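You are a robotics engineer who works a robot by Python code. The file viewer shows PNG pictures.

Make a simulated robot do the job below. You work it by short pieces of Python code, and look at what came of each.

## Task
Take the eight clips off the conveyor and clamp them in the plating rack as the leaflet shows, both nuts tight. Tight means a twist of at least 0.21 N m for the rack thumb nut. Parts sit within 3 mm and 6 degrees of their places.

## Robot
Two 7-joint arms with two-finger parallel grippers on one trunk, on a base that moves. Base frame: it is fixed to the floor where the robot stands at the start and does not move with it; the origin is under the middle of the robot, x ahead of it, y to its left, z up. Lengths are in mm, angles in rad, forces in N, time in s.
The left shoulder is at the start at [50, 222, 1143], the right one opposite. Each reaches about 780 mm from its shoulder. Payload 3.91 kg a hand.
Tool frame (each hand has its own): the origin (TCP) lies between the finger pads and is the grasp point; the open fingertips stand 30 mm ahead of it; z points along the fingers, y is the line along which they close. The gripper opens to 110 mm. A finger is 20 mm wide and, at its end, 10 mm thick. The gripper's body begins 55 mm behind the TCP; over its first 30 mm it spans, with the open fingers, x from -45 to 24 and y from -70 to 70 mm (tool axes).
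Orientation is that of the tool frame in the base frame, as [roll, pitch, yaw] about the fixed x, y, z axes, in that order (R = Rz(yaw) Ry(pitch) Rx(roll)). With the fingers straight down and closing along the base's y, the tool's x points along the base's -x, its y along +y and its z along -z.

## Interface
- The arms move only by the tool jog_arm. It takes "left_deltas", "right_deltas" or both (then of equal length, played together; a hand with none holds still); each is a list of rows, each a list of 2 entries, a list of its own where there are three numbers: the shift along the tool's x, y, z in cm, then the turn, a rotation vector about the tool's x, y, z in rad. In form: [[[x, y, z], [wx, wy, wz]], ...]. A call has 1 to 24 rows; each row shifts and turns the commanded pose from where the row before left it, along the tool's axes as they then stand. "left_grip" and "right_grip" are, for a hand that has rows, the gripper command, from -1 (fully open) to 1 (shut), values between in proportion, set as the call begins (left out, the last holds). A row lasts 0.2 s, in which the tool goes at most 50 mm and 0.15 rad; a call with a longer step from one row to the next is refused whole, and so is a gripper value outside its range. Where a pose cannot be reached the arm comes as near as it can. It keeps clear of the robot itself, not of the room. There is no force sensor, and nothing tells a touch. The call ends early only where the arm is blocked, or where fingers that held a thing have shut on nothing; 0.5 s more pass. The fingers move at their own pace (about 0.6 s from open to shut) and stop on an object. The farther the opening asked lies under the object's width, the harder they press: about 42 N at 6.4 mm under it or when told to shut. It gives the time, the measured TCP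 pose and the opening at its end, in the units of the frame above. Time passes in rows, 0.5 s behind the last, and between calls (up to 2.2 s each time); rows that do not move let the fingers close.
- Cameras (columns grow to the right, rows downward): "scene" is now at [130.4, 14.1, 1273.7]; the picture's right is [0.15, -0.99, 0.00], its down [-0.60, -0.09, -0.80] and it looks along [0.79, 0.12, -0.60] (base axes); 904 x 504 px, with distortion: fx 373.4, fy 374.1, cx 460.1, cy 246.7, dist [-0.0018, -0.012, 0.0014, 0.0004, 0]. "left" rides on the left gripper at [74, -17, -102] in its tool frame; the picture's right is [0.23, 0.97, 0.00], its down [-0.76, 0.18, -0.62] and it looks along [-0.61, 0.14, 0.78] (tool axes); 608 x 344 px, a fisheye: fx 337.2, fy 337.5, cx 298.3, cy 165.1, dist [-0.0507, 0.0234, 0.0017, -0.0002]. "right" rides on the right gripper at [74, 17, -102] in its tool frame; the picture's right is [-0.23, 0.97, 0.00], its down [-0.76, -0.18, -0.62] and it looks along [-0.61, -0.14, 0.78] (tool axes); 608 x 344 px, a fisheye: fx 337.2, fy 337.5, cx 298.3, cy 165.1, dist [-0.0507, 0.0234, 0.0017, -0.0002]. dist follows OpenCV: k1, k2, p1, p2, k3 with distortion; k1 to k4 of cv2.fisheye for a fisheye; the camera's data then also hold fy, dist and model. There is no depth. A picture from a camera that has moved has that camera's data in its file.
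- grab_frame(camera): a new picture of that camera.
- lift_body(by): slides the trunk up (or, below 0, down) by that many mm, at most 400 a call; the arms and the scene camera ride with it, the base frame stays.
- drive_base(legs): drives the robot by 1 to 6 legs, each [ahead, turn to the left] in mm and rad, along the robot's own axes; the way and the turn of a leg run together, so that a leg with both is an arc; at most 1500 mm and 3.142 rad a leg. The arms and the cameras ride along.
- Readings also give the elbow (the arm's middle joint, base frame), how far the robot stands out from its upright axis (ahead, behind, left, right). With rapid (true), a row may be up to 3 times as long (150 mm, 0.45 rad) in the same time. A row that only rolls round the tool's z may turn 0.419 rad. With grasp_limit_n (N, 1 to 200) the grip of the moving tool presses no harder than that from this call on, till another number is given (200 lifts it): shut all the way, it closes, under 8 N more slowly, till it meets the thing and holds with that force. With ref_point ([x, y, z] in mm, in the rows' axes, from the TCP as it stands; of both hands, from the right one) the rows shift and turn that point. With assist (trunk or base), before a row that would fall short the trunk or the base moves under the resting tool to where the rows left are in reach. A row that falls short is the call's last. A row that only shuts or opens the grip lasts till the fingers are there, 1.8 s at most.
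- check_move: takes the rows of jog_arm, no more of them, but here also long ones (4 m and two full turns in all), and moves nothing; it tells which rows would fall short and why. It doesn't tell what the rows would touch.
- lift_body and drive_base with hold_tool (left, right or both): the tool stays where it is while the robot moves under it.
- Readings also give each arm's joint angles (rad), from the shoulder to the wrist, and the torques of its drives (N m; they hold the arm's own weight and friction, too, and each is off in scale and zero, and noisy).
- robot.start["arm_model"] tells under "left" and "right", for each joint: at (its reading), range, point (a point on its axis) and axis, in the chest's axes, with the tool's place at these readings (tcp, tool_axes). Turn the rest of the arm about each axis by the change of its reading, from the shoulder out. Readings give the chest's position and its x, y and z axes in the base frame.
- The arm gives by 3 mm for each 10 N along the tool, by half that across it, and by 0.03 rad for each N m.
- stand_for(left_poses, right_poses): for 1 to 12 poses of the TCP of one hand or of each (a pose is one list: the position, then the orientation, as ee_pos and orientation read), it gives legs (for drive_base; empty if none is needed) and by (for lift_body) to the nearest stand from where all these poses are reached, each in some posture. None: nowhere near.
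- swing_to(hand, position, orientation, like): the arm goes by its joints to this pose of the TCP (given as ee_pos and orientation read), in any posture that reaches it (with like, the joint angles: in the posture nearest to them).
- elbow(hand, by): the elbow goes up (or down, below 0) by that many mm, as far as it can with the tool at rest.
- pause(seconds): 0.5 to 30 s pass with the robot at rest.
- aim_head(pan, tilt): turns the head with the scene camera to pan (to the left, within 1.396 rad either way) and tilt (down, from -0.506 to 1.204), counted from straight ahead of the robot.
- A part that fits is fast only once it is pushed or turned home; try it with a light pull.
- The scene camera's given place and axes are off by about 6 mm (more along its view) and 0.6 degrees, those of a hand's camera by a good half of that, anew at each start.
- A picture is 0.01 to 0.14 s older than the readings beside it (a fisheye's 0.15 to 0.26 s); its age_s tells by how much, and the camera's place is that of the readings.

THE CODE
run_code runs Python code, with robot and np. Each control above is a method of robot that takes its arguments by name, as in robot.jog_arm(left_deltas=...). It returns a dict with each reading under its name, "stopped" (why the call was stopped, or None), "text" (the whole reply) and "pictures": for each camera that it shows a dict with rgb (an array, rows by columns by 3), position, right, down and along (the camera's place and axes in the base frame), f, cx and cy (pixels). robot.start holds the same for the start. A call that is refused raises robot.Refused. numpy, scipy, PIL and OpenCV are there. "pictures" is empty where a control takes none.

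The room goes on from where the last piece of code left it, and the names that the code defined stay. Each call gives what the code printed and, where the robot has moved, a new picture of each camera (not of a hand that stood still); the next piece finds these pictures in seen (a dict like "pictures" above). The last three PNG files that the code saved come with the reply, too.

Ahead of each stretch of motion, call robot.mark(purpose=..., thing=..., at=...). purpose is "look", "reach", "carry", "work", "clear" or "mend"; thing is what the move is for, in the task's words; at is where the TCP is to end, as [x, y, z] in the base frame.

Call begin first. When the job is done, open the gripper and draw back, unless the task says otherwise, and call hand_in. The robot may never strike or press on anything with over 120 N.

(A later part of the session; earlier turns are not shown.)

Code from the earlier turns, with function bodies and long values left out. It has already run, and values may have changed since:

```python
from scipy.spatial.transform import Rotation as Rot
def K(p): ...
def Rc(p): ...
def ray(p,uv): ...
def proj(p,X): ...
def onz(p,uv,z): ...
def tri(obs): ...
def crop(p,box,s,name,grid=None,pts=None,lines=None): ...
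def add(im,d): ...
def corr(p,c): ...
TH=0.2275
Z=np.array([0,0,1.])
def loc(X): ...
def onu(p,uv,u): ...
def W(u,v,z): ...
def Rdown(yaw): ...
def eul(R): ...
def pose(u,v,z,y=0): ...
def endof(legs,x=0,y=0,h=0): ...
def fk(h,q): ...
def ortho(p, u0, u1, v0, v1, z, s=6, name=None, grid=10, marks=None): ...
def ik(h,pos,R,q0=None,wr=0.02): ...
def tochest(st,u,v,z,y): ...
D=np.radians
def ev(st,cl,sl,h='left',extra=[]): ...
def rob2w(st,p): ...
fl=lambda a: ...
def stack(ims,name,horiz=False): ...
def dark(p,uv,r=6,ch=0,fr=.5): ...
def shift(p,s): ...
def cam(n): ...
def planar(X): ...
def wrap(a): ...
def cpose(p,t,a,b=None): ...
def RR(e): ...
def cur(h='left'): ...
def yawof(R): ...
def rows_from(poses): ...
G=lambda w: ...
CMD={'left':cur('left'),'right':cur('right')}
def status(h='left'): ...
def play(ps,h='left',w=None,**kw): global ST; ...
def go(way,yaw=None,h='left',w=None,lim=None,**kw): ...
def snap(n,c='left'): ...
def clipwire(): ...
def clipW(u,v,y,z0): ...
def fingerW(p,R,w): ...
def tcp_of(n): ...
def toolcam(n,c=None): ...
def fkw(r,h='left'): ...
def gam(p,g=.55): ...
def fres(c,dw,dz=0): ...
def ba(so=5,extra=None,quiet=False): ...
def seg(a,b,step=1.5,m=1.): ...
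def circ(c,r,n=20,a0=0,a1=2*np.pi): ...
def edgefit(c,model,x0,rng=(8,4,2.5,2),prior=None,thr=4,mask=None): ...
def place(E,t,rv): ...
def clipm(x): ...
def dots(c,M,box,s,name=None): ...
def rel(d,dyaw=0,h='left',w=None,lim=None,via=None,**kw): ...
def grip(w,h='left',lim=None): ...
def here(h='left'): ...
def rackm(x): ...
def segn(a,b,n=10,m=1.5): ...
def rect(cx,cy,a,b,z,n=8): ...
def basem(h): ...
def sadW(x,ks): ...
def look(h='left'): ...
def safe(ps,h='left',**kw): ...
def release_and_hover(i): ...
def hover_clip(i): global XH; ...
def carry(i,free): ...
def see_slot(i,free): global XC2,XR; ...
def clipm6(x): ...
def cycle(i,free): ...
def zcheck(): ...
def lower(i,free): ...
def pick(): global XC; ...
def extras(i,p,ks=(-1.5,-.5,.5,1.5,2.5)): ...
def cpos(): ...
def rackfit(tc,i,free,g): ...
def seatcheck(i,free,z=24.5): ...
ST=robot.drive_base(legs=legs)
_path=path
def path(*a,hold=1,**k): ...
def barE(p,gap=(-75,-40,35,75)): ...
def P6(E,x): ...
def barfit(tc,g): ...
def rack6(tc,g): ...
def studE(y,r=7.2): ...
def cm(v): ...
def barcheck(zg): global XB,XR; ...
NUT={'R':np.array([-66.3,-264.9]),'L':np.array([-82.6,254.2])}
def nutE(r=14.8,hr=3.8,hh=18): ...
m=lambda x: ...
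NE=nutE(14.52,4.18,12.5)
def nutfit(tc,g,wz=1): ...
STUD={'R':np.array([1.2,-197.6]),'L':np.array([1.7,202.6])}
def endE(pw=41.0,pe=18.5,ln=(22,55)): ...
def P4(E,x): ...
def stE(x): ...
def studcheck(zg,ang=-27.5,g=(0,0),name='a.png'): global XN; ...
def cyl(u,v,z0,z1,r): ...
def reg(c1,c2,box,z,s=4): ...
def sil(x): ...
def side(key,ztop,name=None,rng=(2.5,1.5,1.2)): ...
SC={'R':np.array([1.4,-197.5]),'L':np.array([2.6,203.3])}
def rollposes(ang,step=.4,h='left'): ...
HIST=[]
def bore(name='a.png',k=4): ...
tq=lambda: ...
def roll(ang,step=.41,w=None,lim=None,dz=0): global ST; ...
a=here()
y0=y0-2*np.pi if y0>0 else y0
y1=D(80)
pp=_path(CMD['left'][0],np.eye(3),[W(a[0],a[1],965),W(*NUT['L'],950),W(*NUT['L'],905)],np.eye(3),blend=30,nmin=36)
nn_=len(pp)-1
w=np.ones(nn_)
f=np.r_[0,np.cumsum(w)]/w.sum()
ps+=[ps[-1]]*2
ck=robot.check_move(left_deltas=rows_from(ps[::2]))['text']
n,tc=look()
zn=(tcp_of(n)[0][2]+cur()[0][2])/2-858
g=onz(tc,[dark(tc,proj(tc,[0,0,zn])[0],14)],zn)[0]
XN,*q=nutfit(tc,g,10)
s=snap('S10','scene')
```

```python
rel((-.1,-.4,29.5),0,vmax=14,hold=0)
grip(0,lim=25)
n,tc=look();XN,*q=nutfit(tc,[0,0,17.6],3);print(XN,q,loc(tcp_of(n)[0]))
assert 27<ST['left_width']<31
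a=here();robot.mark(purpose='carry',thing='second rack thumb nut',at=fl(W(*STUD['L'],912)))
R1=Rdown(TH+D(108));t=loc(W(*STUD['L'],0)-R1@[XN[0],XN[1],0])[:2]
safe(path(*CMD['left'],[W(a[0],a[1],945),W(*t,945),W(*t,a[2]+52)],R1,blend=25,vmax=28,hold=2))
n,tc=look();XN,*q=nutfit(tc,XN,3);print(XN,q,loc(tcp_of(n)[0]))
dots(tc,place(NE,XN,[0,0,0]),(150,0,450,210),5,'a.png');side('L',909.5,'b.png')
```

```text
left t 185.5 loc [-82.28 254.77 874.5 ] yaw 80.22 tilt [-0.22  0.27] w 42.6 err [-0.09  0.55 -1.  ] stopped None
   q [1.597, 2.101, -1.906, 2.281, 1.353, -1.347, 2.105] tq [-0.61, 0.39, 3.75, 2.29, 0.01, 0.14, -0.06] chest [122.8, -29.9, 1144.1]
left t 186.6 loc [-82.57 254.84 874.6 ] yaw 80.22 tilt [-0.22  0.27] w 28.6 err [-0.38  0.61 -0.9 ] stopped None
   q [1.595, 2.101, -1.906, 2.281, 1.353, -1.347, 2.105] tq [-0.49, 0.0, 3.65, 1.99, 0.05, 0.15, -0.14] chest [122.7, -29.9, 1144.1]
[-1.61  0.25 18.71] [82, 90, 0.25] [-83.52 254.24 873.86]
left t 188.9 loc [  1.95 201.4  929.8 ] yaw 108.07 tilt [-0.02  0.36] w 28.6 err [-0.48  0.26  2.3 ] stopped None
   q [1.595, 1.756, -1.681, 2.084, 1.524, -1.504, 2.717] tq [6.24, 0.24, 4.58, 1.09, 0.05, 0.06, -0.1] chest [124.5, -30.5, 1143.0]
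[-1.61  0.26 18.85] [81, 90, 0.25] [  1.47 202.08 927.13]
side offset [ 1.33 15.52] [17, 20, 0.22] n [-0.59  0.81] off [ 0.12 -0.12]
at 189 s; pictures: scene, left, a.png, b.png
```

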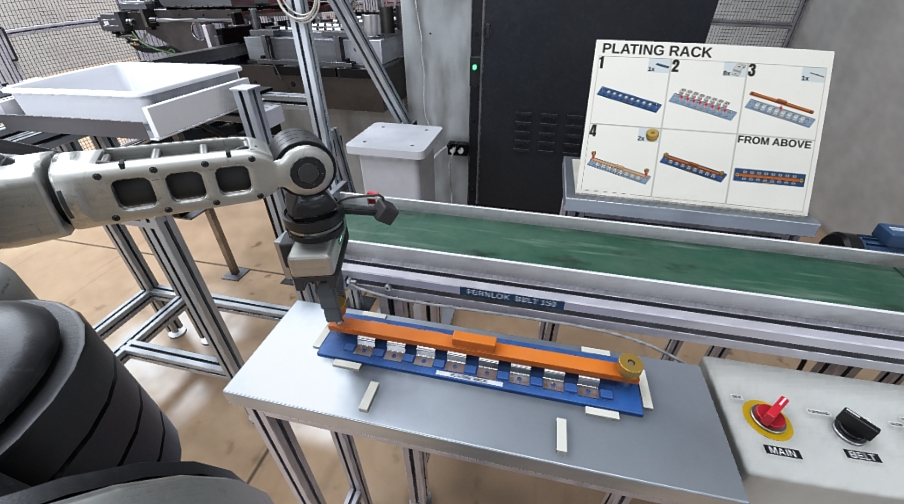

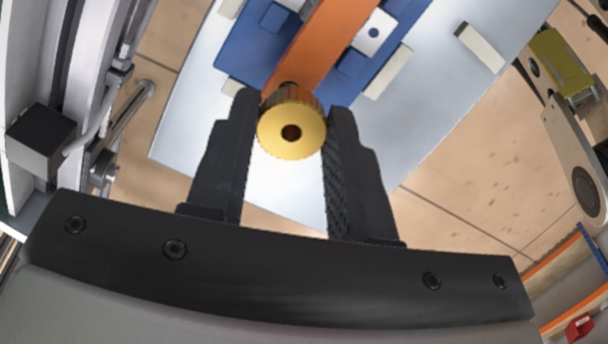

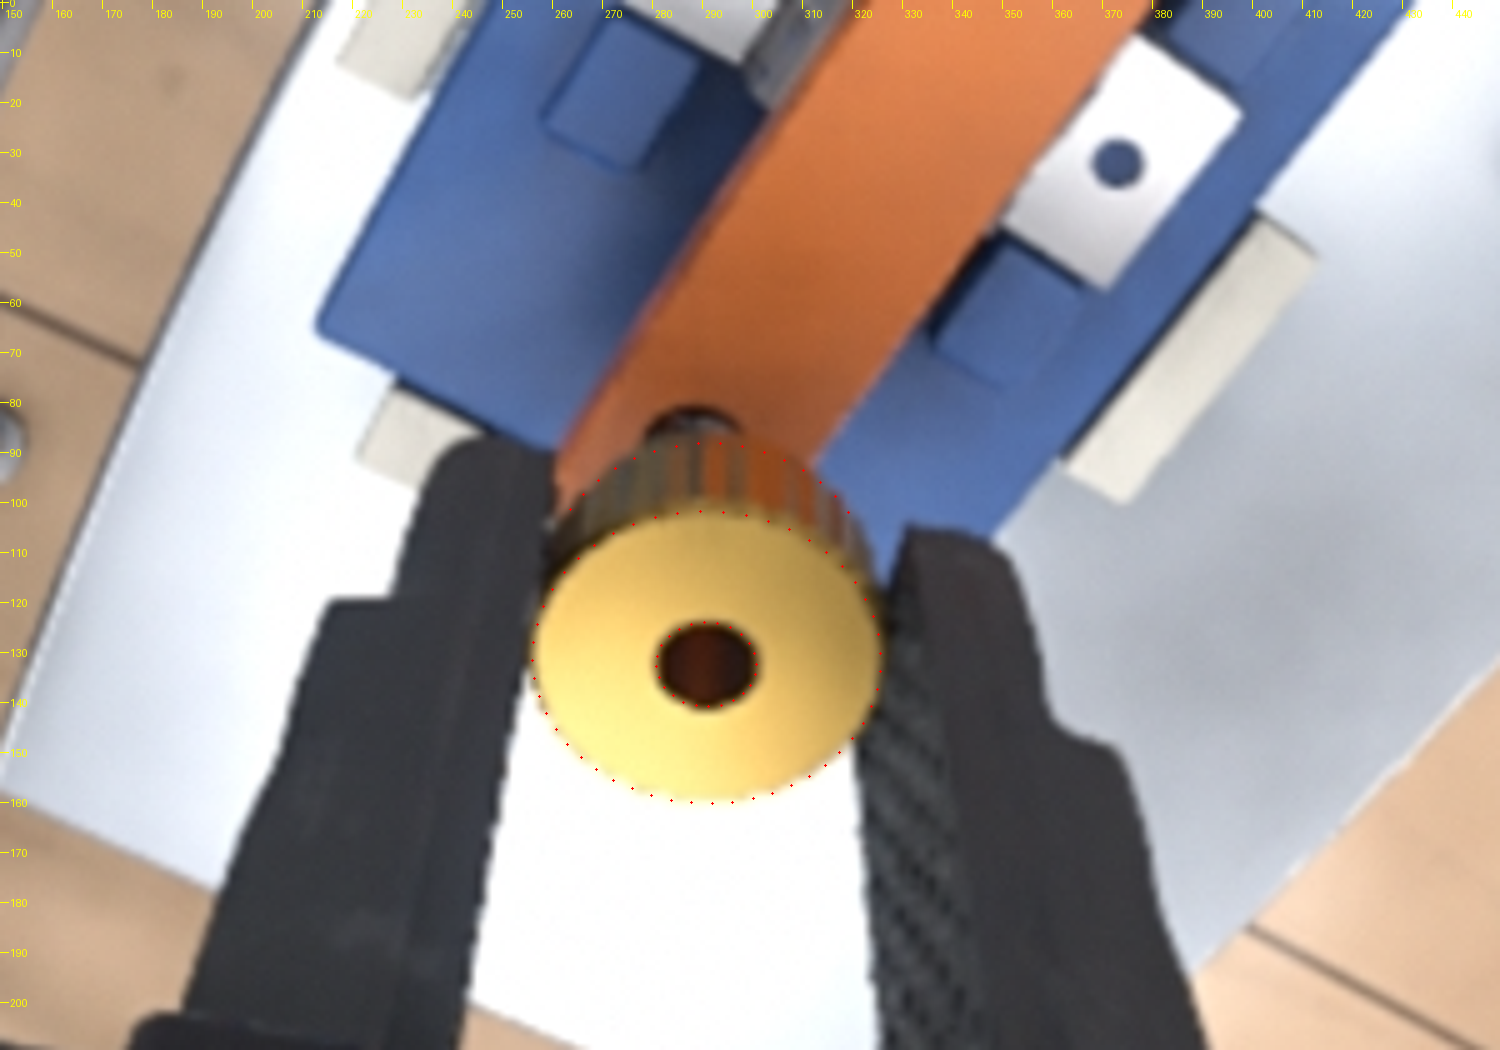

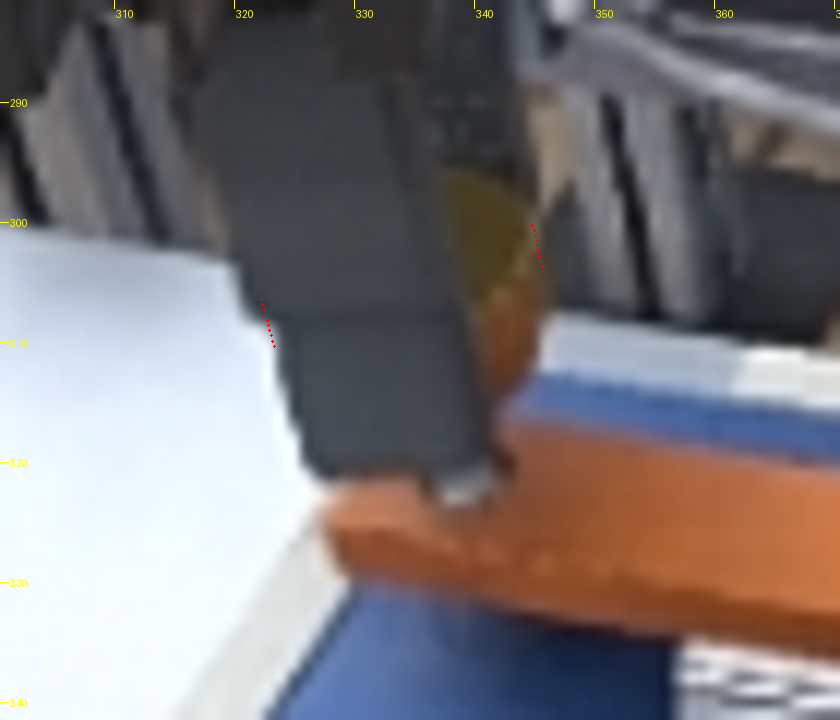

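```python
n,tc=look()
PL=np.vstack([segn((17,41.77,23.4),(-20,41.77,23.4),22),segn((8,-41.77,23.4),(-1,-41.77,23.4),8),segn((-14,-41.77,23.4),(-50,-41.77,23.4),0),segn((-55,-41.77,23.4),(-78,-41.77,23.4),14),segn((18.4,40,23.4),(18.4,32,23.4),10)])
BL=np.vstack([segn((-8,-10.8,0),(-55,-10.8,0),20),segn((-2,10.8,0),(-45,10.8,0),20),segn((-8,10.8,9.5),(-45,10.8,9.5),20),circ((0,0,0),5.1,12,1.7,3.5)])
def leftcheck(zg,g=(-1.5,-1),name='a.png'):
    global XN
    n,tc=look();XN,*q=nutfit(tc,[-1,.2,18],3);print('nut',XN,q,'at z18',onz(tc,proj(tc,XN),18)[0],'tcp',loc(tcp_of(n)[0]))
    xp,*q=edgefit(tc,lambda x:P4(PL,x),[*g,zg,198],rng=(4,2,1.5),prior=lambda x:[(x[2]-zg)*.2]);print('plate',xp,q)
    xb,*q=edgefit(tc,lambda x:P4(BL,x),xp,rng=(3,2,1.5),prior=lambda x:[(x[2]-xp[2])*20]);print('bar',xb,q)
    print('flange hole',P4(np.array([[0,0,0,1,0,0.]]),xp)[0,:2]*0+(Rot.from_euler('z',-xp[3]/57.296).as_matrix()@(onz(tc,[dark(tc,proj(tc,P4(np.array([[-46,-24,22.4,1,0,0.]]),xp)[0,:3])[0],10)],xp[2]+22.4)[0]-xp[:3]))[:2])
    dots(tc,np.vstack([P4(BL,xb),P4(PL,xp),place(NE,XN,[0,0,0])]),(190,0,440,170),6,name)
leftcheck(57)
c9=cam('S7');o7=reg(cam('S9'),c9,(-62,-25,140,240),848);u,v=SC['L']+o7
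dots(c9,np.vstack([cyl(u,v,887.5,861.5,3.9),cyl(u,v,848,861.5,7.3)]),(320,300,360,340),18,'b.png')
```

```text
nut [-1.55  0.22 18.64] [78, 90, 0.22] at z18 [-1.14  0.14 18.  ] tcp [  1.47 202.08 927.13]
plate [ -0.7   -1.58  56.26 198.15] [50, 54, 0.07]
bar [ -0.16  -2.17  56.25 199.4 ] [71, 72, 0.23]
flange hole [-46.1  -25.43]
at 189 s; pictures: a.png, b.png
```

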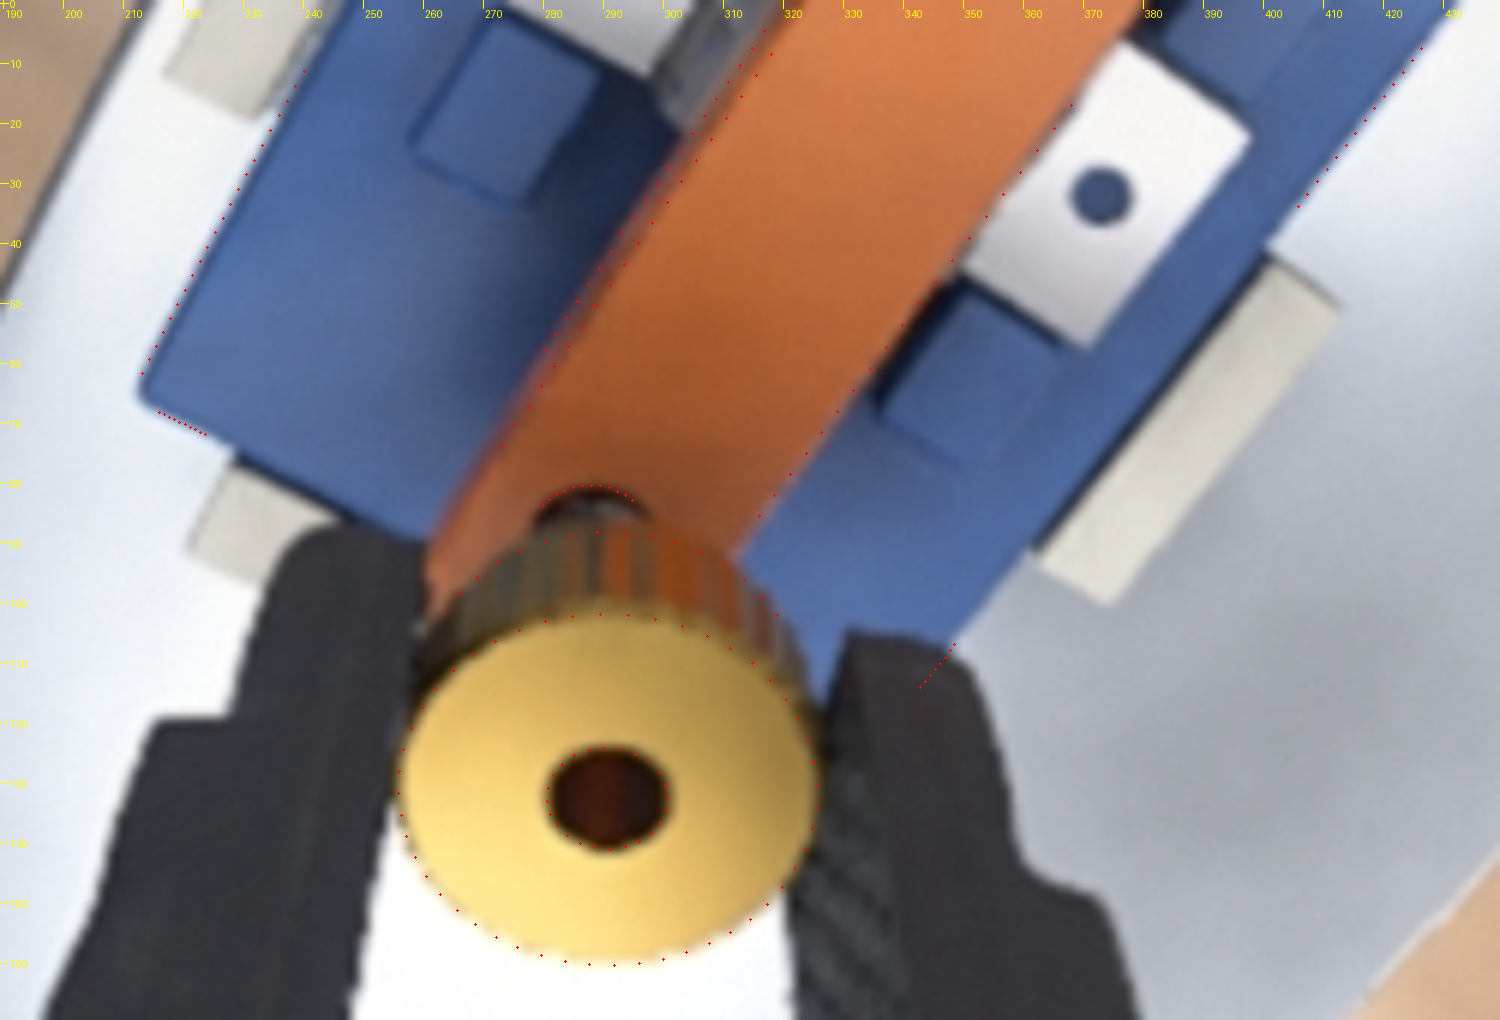

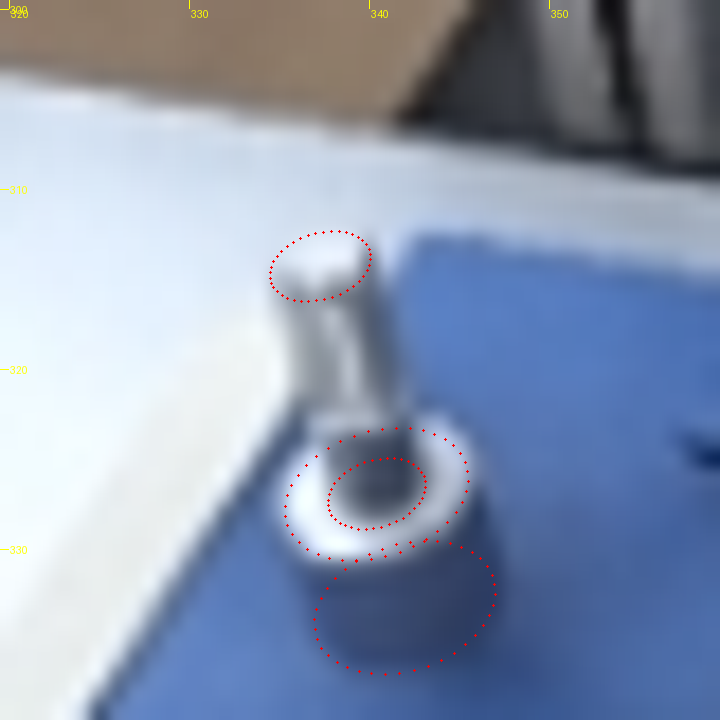

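```python
rel((.5,-1.8,3),0,vmax=5,hold=2)
leftcheck(53.3,g=(-1.2,0));side('L',906.3,'b.png')
```

```text
left t 189.8 loc [  3.84 201.58 923.9 ] yaw 108.07 tilt [-0.12  0.26] w 28.6 err [-0.46  0.35 -0.6 ] stopped None
   q [1.59, 1.747, -1.688, 2.073, 1.518, -1.492, 2.714] tq [6.04, -0.08, 4.53, 0.76, 0.02, 0.1, -0.09] chest [124.5, -30.5, 1143.0]
nut [-1.67  0.25 18.79] [79, 90, 0.23] at z18 [-1.17  0.15 18.  ] tcp [  4.68 200.95 923.91]
plate [ -2.41   0.76  53.22 198.19] [49, 54, 0.09]
bar [ -1.59  -0.07  53.22 199.82] [62, 72, 0.21]
flange hole [-46.32 -25.44]
side offset [ 0.05 14.37] [19, 20, 0.22] n [-0.59  0.81] off [-0.02  0.04]
at 190 s; pictures: scene, left, a.png, b.png
```

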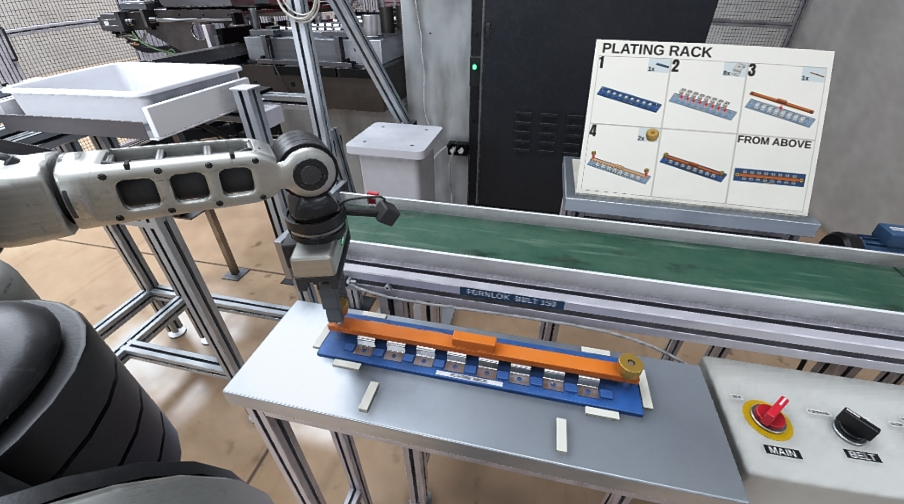

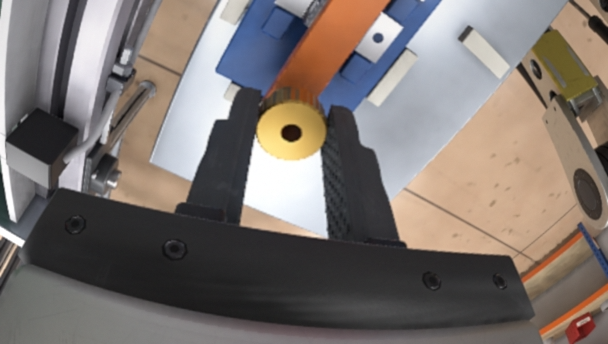

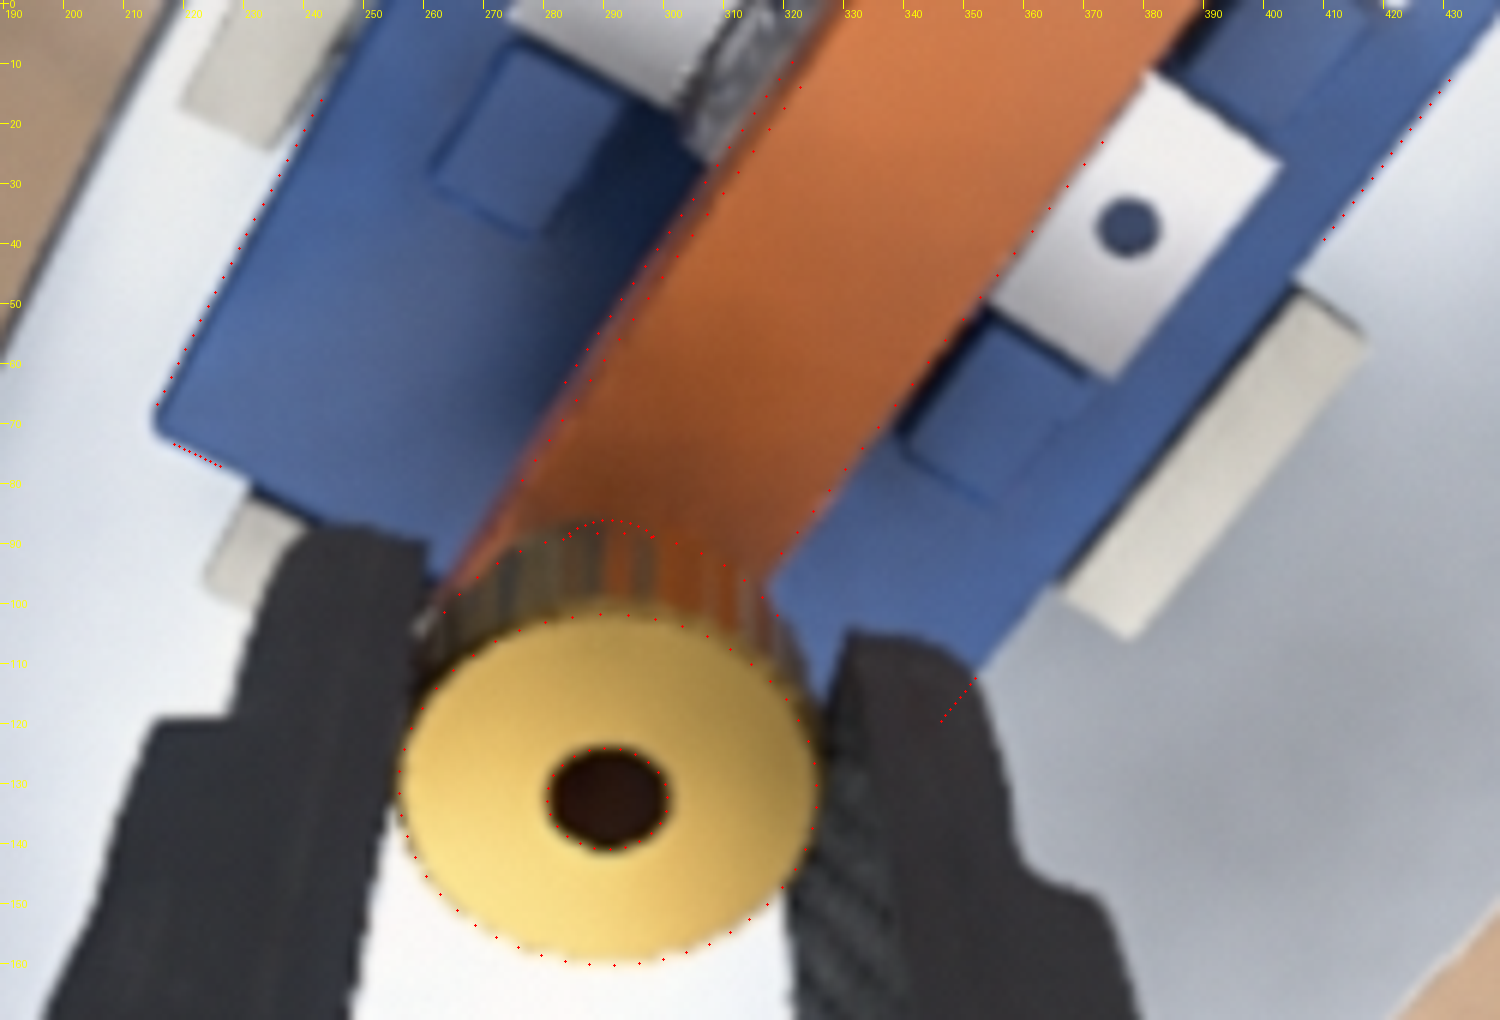

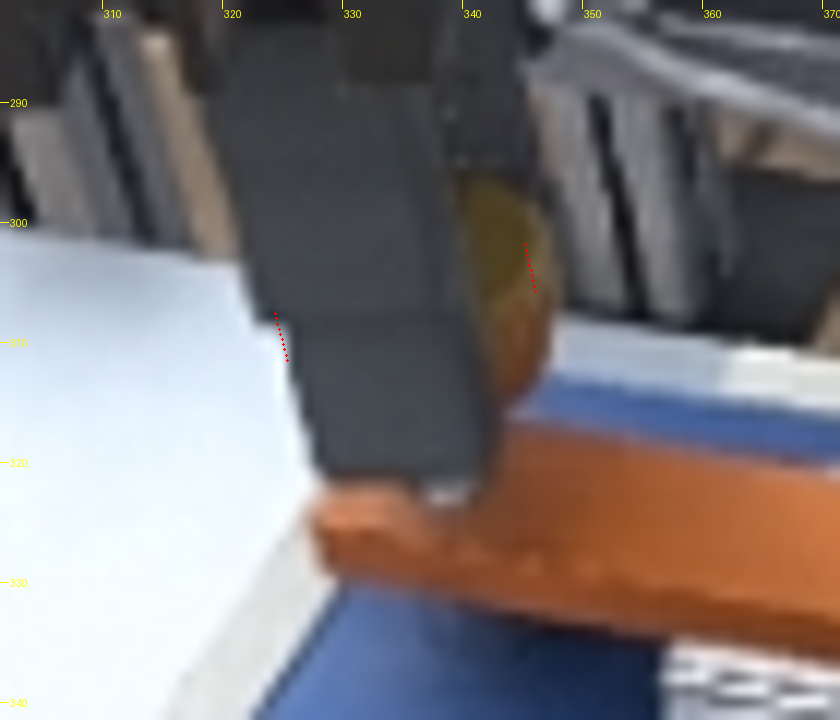

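```python
t0=np.array(ST['left_joint torques'])
rel((-.7,.25,6),0,via=(-.7,.25,.8),vmax=3,blend=.4,hold=1)
leftcheck(48,g=(-1.4,.3))
t1=np.array(ST['left_joint torques']);print(t1-t0)
if t1[2]-t0[2]>-.8 and t1[0]-t0[0]>-1.3:
    rel((0,0,8),0,vmax=4,hold=1);leftcheck(41.6,g=(-1.4,.3))
```

```text
left t 190.7 loc [  4.82 202.28 922.4 ] yaw 108.12 tilt [-0.   0.3] w 28.6 err [0.98 0.46 3.9 ] stopped None
   q [1.583, 1.749, -1.689, 2.07, 1.515, -1.484, 2.71] tq [3.07, -0.27, 3.2, 0.36, 0.0, 0.35, -0.1] chest [123.8, -30.9, 1143.3]
nut [-1.71  0.25 18.84] [80, 90, 0.23] at z18 [-1.17  0.14 18.  ] tcp [  4.41 202.93 921.74]
plate [ -0.97   1.15  51.32 198.17] [50, 54, 0.08]
bar [ -0.75  -0.05  51.32 200.01] [65, 72, 0.29]
flange hole [-46.24 -25.35]
[-2.97 -0.19 -1.33 -0.4  -0.02  0.25 -0.01]
at 191 s; pictures: scene, a.png
```

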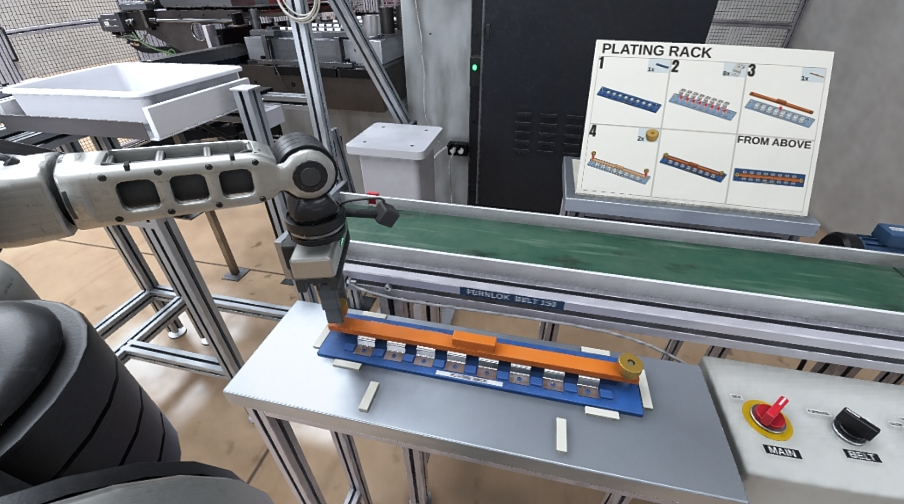

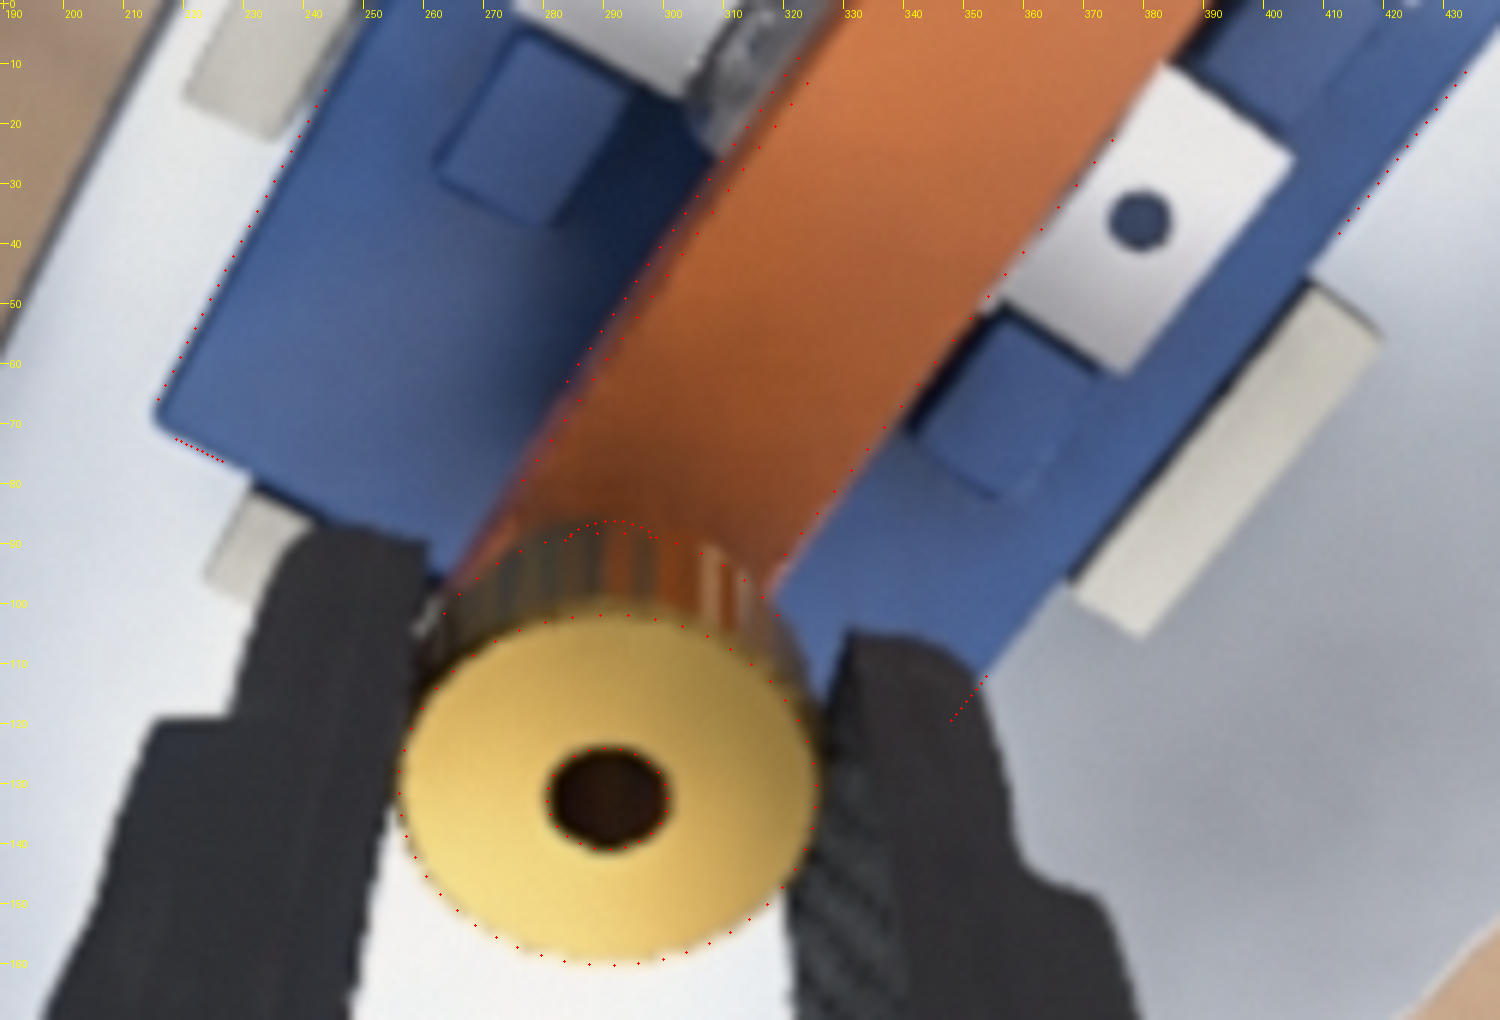

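```python
rel((.3,.9,-2),0,via=(0,0,-2),vmax=1.5,blend=.3,hold=2)
leftcheck(50.5,g=(-1.2,.5));print(np.array(ST['left_joint torques'])-t0)
```

```text
left t 191.9 loc [  2.69 201.95 921.6 ] yaw 108.12 tilt [-0.07  0.34] w 28.6 err [-0.39  0.7   1.1 ] stopped None
   q [1.58, 1.751, -1.691, 2.079, 1.513, -1.48, 2.717] tq [6.53, 0.44, 4.49, 0.46, 0.1, 0.08, -0.14] chest [123.9, -30.8, 1142.7]
nut [-1.89  0.29 19.2 ] [79, 90, 0.25] at z18 [-1.12  0.14 18.  ] tcp [  3.56 201.86 921.12]
plate [ -1.23  -0.68  48.82 198.06] [49, 54, 0.11]
bar [ -1.81  -1.77  48.82 199.13] [61, 72, 0.16]
flange hole [-46.02 -25.34]
[ 0.49  0.52 -0.04 -0.3   0.08 -0.02 -0.05]
at 192 s; pictures: scene, a.png
```

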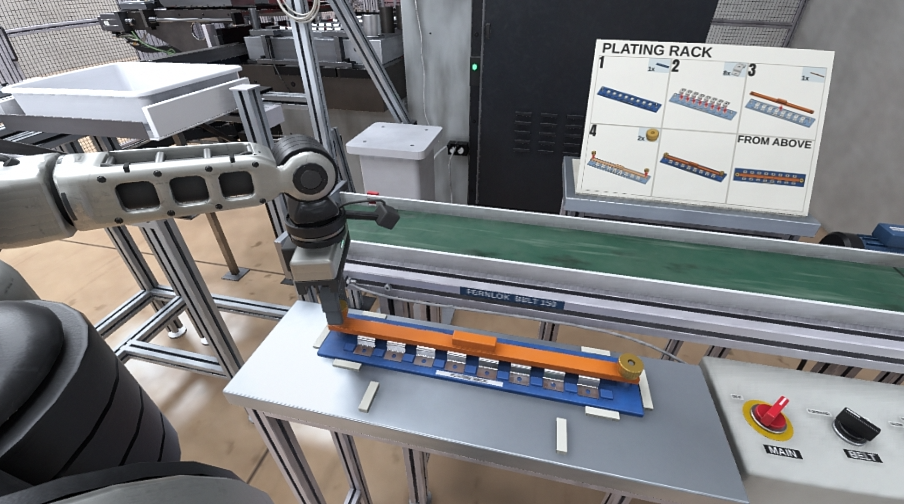

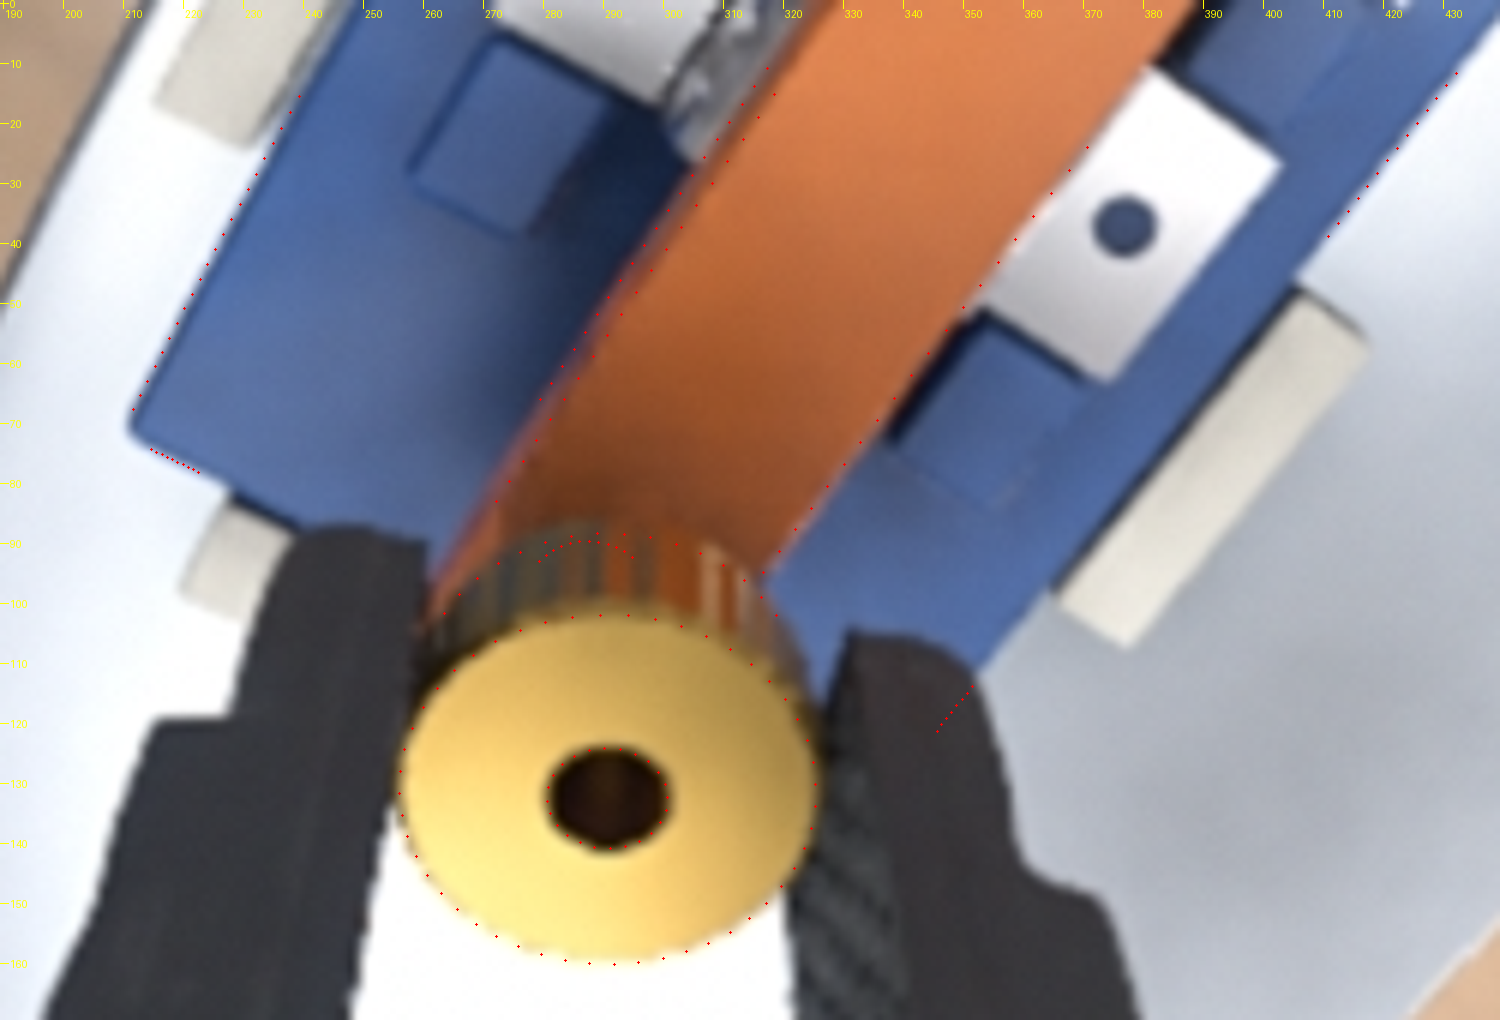

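```python
rel((0,-.3,4.5),0,vmax=3,hold=1)
leftcheck(45,g=(-1.3,-.3));t1=np.array(ST['left_joint torques']);print(t1-t0)
if t1[2]-t0[2]>-.8 and t1[0]-t0[0]>-1.5:
    rel((0,0,6),0,vmax=4,hold=1);leftcheck(41.3,g=(-1.4,0));print(np.array(ST['left_joint torques'])-t0);HIST.clear();bore('b.png')
print(robot.check_move(left_deltas=[[[0,0,0],[0,0,.39]]]*14)['text'])
```

```text
left t 192.7 loc [  3.11 201.54 917.9 ] yaw 108.12 tilt [-0.19  0.3 ] w 28.6 err [-0.25  0.2   1.9 ] stopped None
   q [1.573, 1.749, -1.7, 2.075, 1.506, -1.464, 2.717] tq [5.42, -0.74, 4.35, 0.36, -0.05, 0.18, -0.09] chest [123.9, -30.8, 1142.7]
nut [-1.56  0.23 18.63] [79, 90, 0.23] at z18 [-1.16  0.16 18.  ] tcp [  3.25 201.55 916.55]
plate [ -1.01  -0.36  45.3  197.84] [48, 54, 0.09]
bar [ -1.04  -1.24  45.3  199.11] [62, 72, 0.26]
flange hole [-45.65 -25.35]
[-0.62 -0.66 -0.18 -0.4  -0.07  0.08  0.  ]
left t 193.4 loc [  3.03 202.07 912.2 ] yaw 108.18 tilt [-0.16  0.37] w 28.6 err [-0.33  0.73  2.2 ] stopped None
   q [1.562, 1.744, -1.709, 2.068, 1.501, -1.449, 2.716] tq [5.49, -1.15, 4.51, 0.47, 0.02, 0.39, -0.13] chest [123.5, -30.9, 1142.8]
nut [-1.24  0.18 18.22] [74, 90, 0.29] at z18 [-1.1   0.15 18.  ] tcp [  2.9  202.28 911.73]
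plate [ -0.27  -0.36  39.72 197.81] [49, 54, 0.12]
bar [ -2.23  -1.74  39.72 198.73] [64, 72, 0.27]
flange hole [-45.68 -25.4 ]
[-0.55 -1.07 -0.02 -0.29  0.    0.29 -0.04]
nut [-1.18  0.16 18.14] px [290.8  132.64] tip depth 0.5 tcp z 911.96
every row is in reach
at 193 s; pictures: scene, left, a.png, b.png
```

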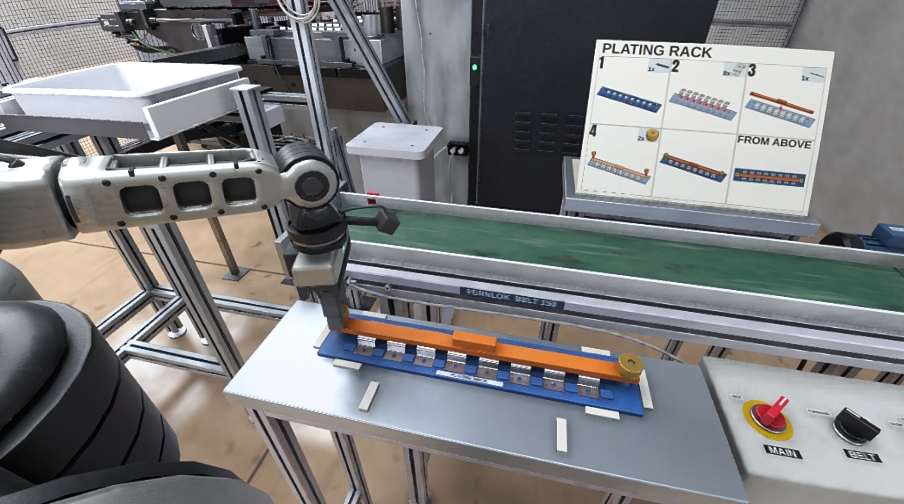

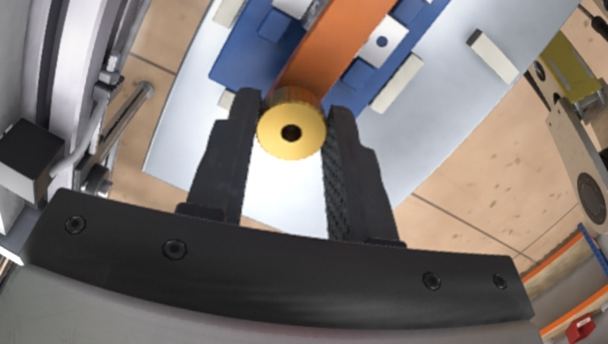

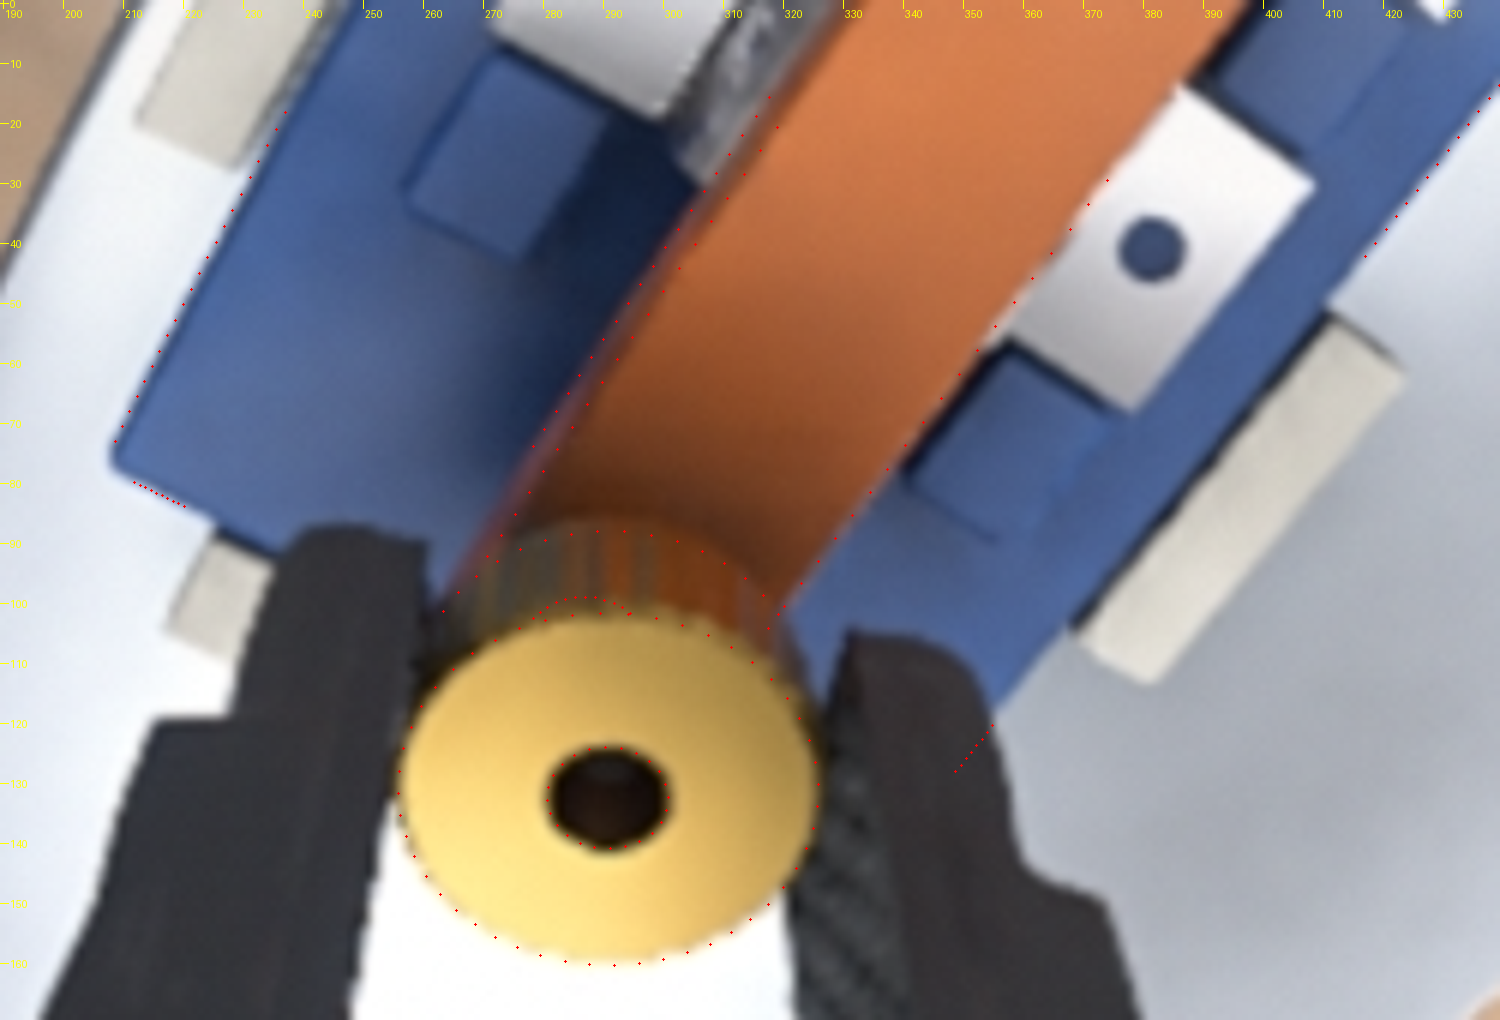

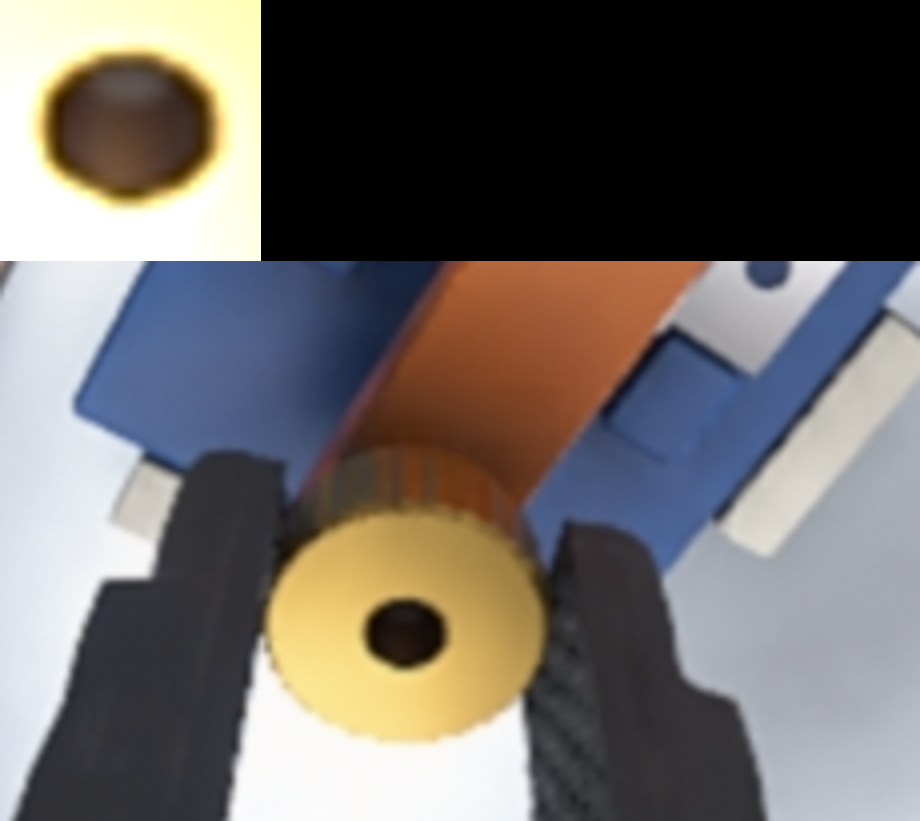

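```python
robot.mark(purpose='work',thing='second rack thumb nut',at=fl(CMD['left'][0]-3*Z))
rel((0,0,2.3),0,vmax=3,hold=0);print(np.array(ST['left_joint torques'])-t0)
p,R=CMD['left'];e=np.array([-1.1,0,0]);AX=p+R@e
ps=[(AX-R_@e,R_) for _,R_ in rollposes(5.45,.4)]
try: play(ps)
except robot.Refused as ex:
    print('refused',ex);play([(AX-R_@e,R_) for _,R_ in rollposes(5.45,.148)])
bore()
```

```text
left t 194.0 loc [  3.03 202.07 912.2 ] yaw 108.12 tilt [-0.12  0.26] w 28.6 err [-0.33  0.73  4.5 ] stopped None
   q [1.56, 1.745, -1.709, 2.07, 1.501, -1.447, 2.716] tq [2.65, -0.72, 3.09, 0.63, 0.0, 0.54, -0.07] chest [123.4, -31.0, 1142.8]
[-3.39 -0.64 -1.44 -0.13 -0.02  0.44  0.02]
left t 197.4 loc [  3.23 202.03 910.8 ] yaw 156.31 tilt [0.09 0.06] w 28.6 err [-0.8   0.09  3.1 ] stopped None
   q [1.531, 1.749, -1.682, 2.072, 1.501, -1.435, -2.73] tq [3.91, -1.49, 3.68, 0.99, 0.18, 0.64, -0.18] chest [123.2, -29.6, 1140.9]
nut [-0.48 -0.   17.33] px [290.74 132.25] tip depth 5.75 tcp z 910.52
at 197 s; pictures: scene, left, a.png
```

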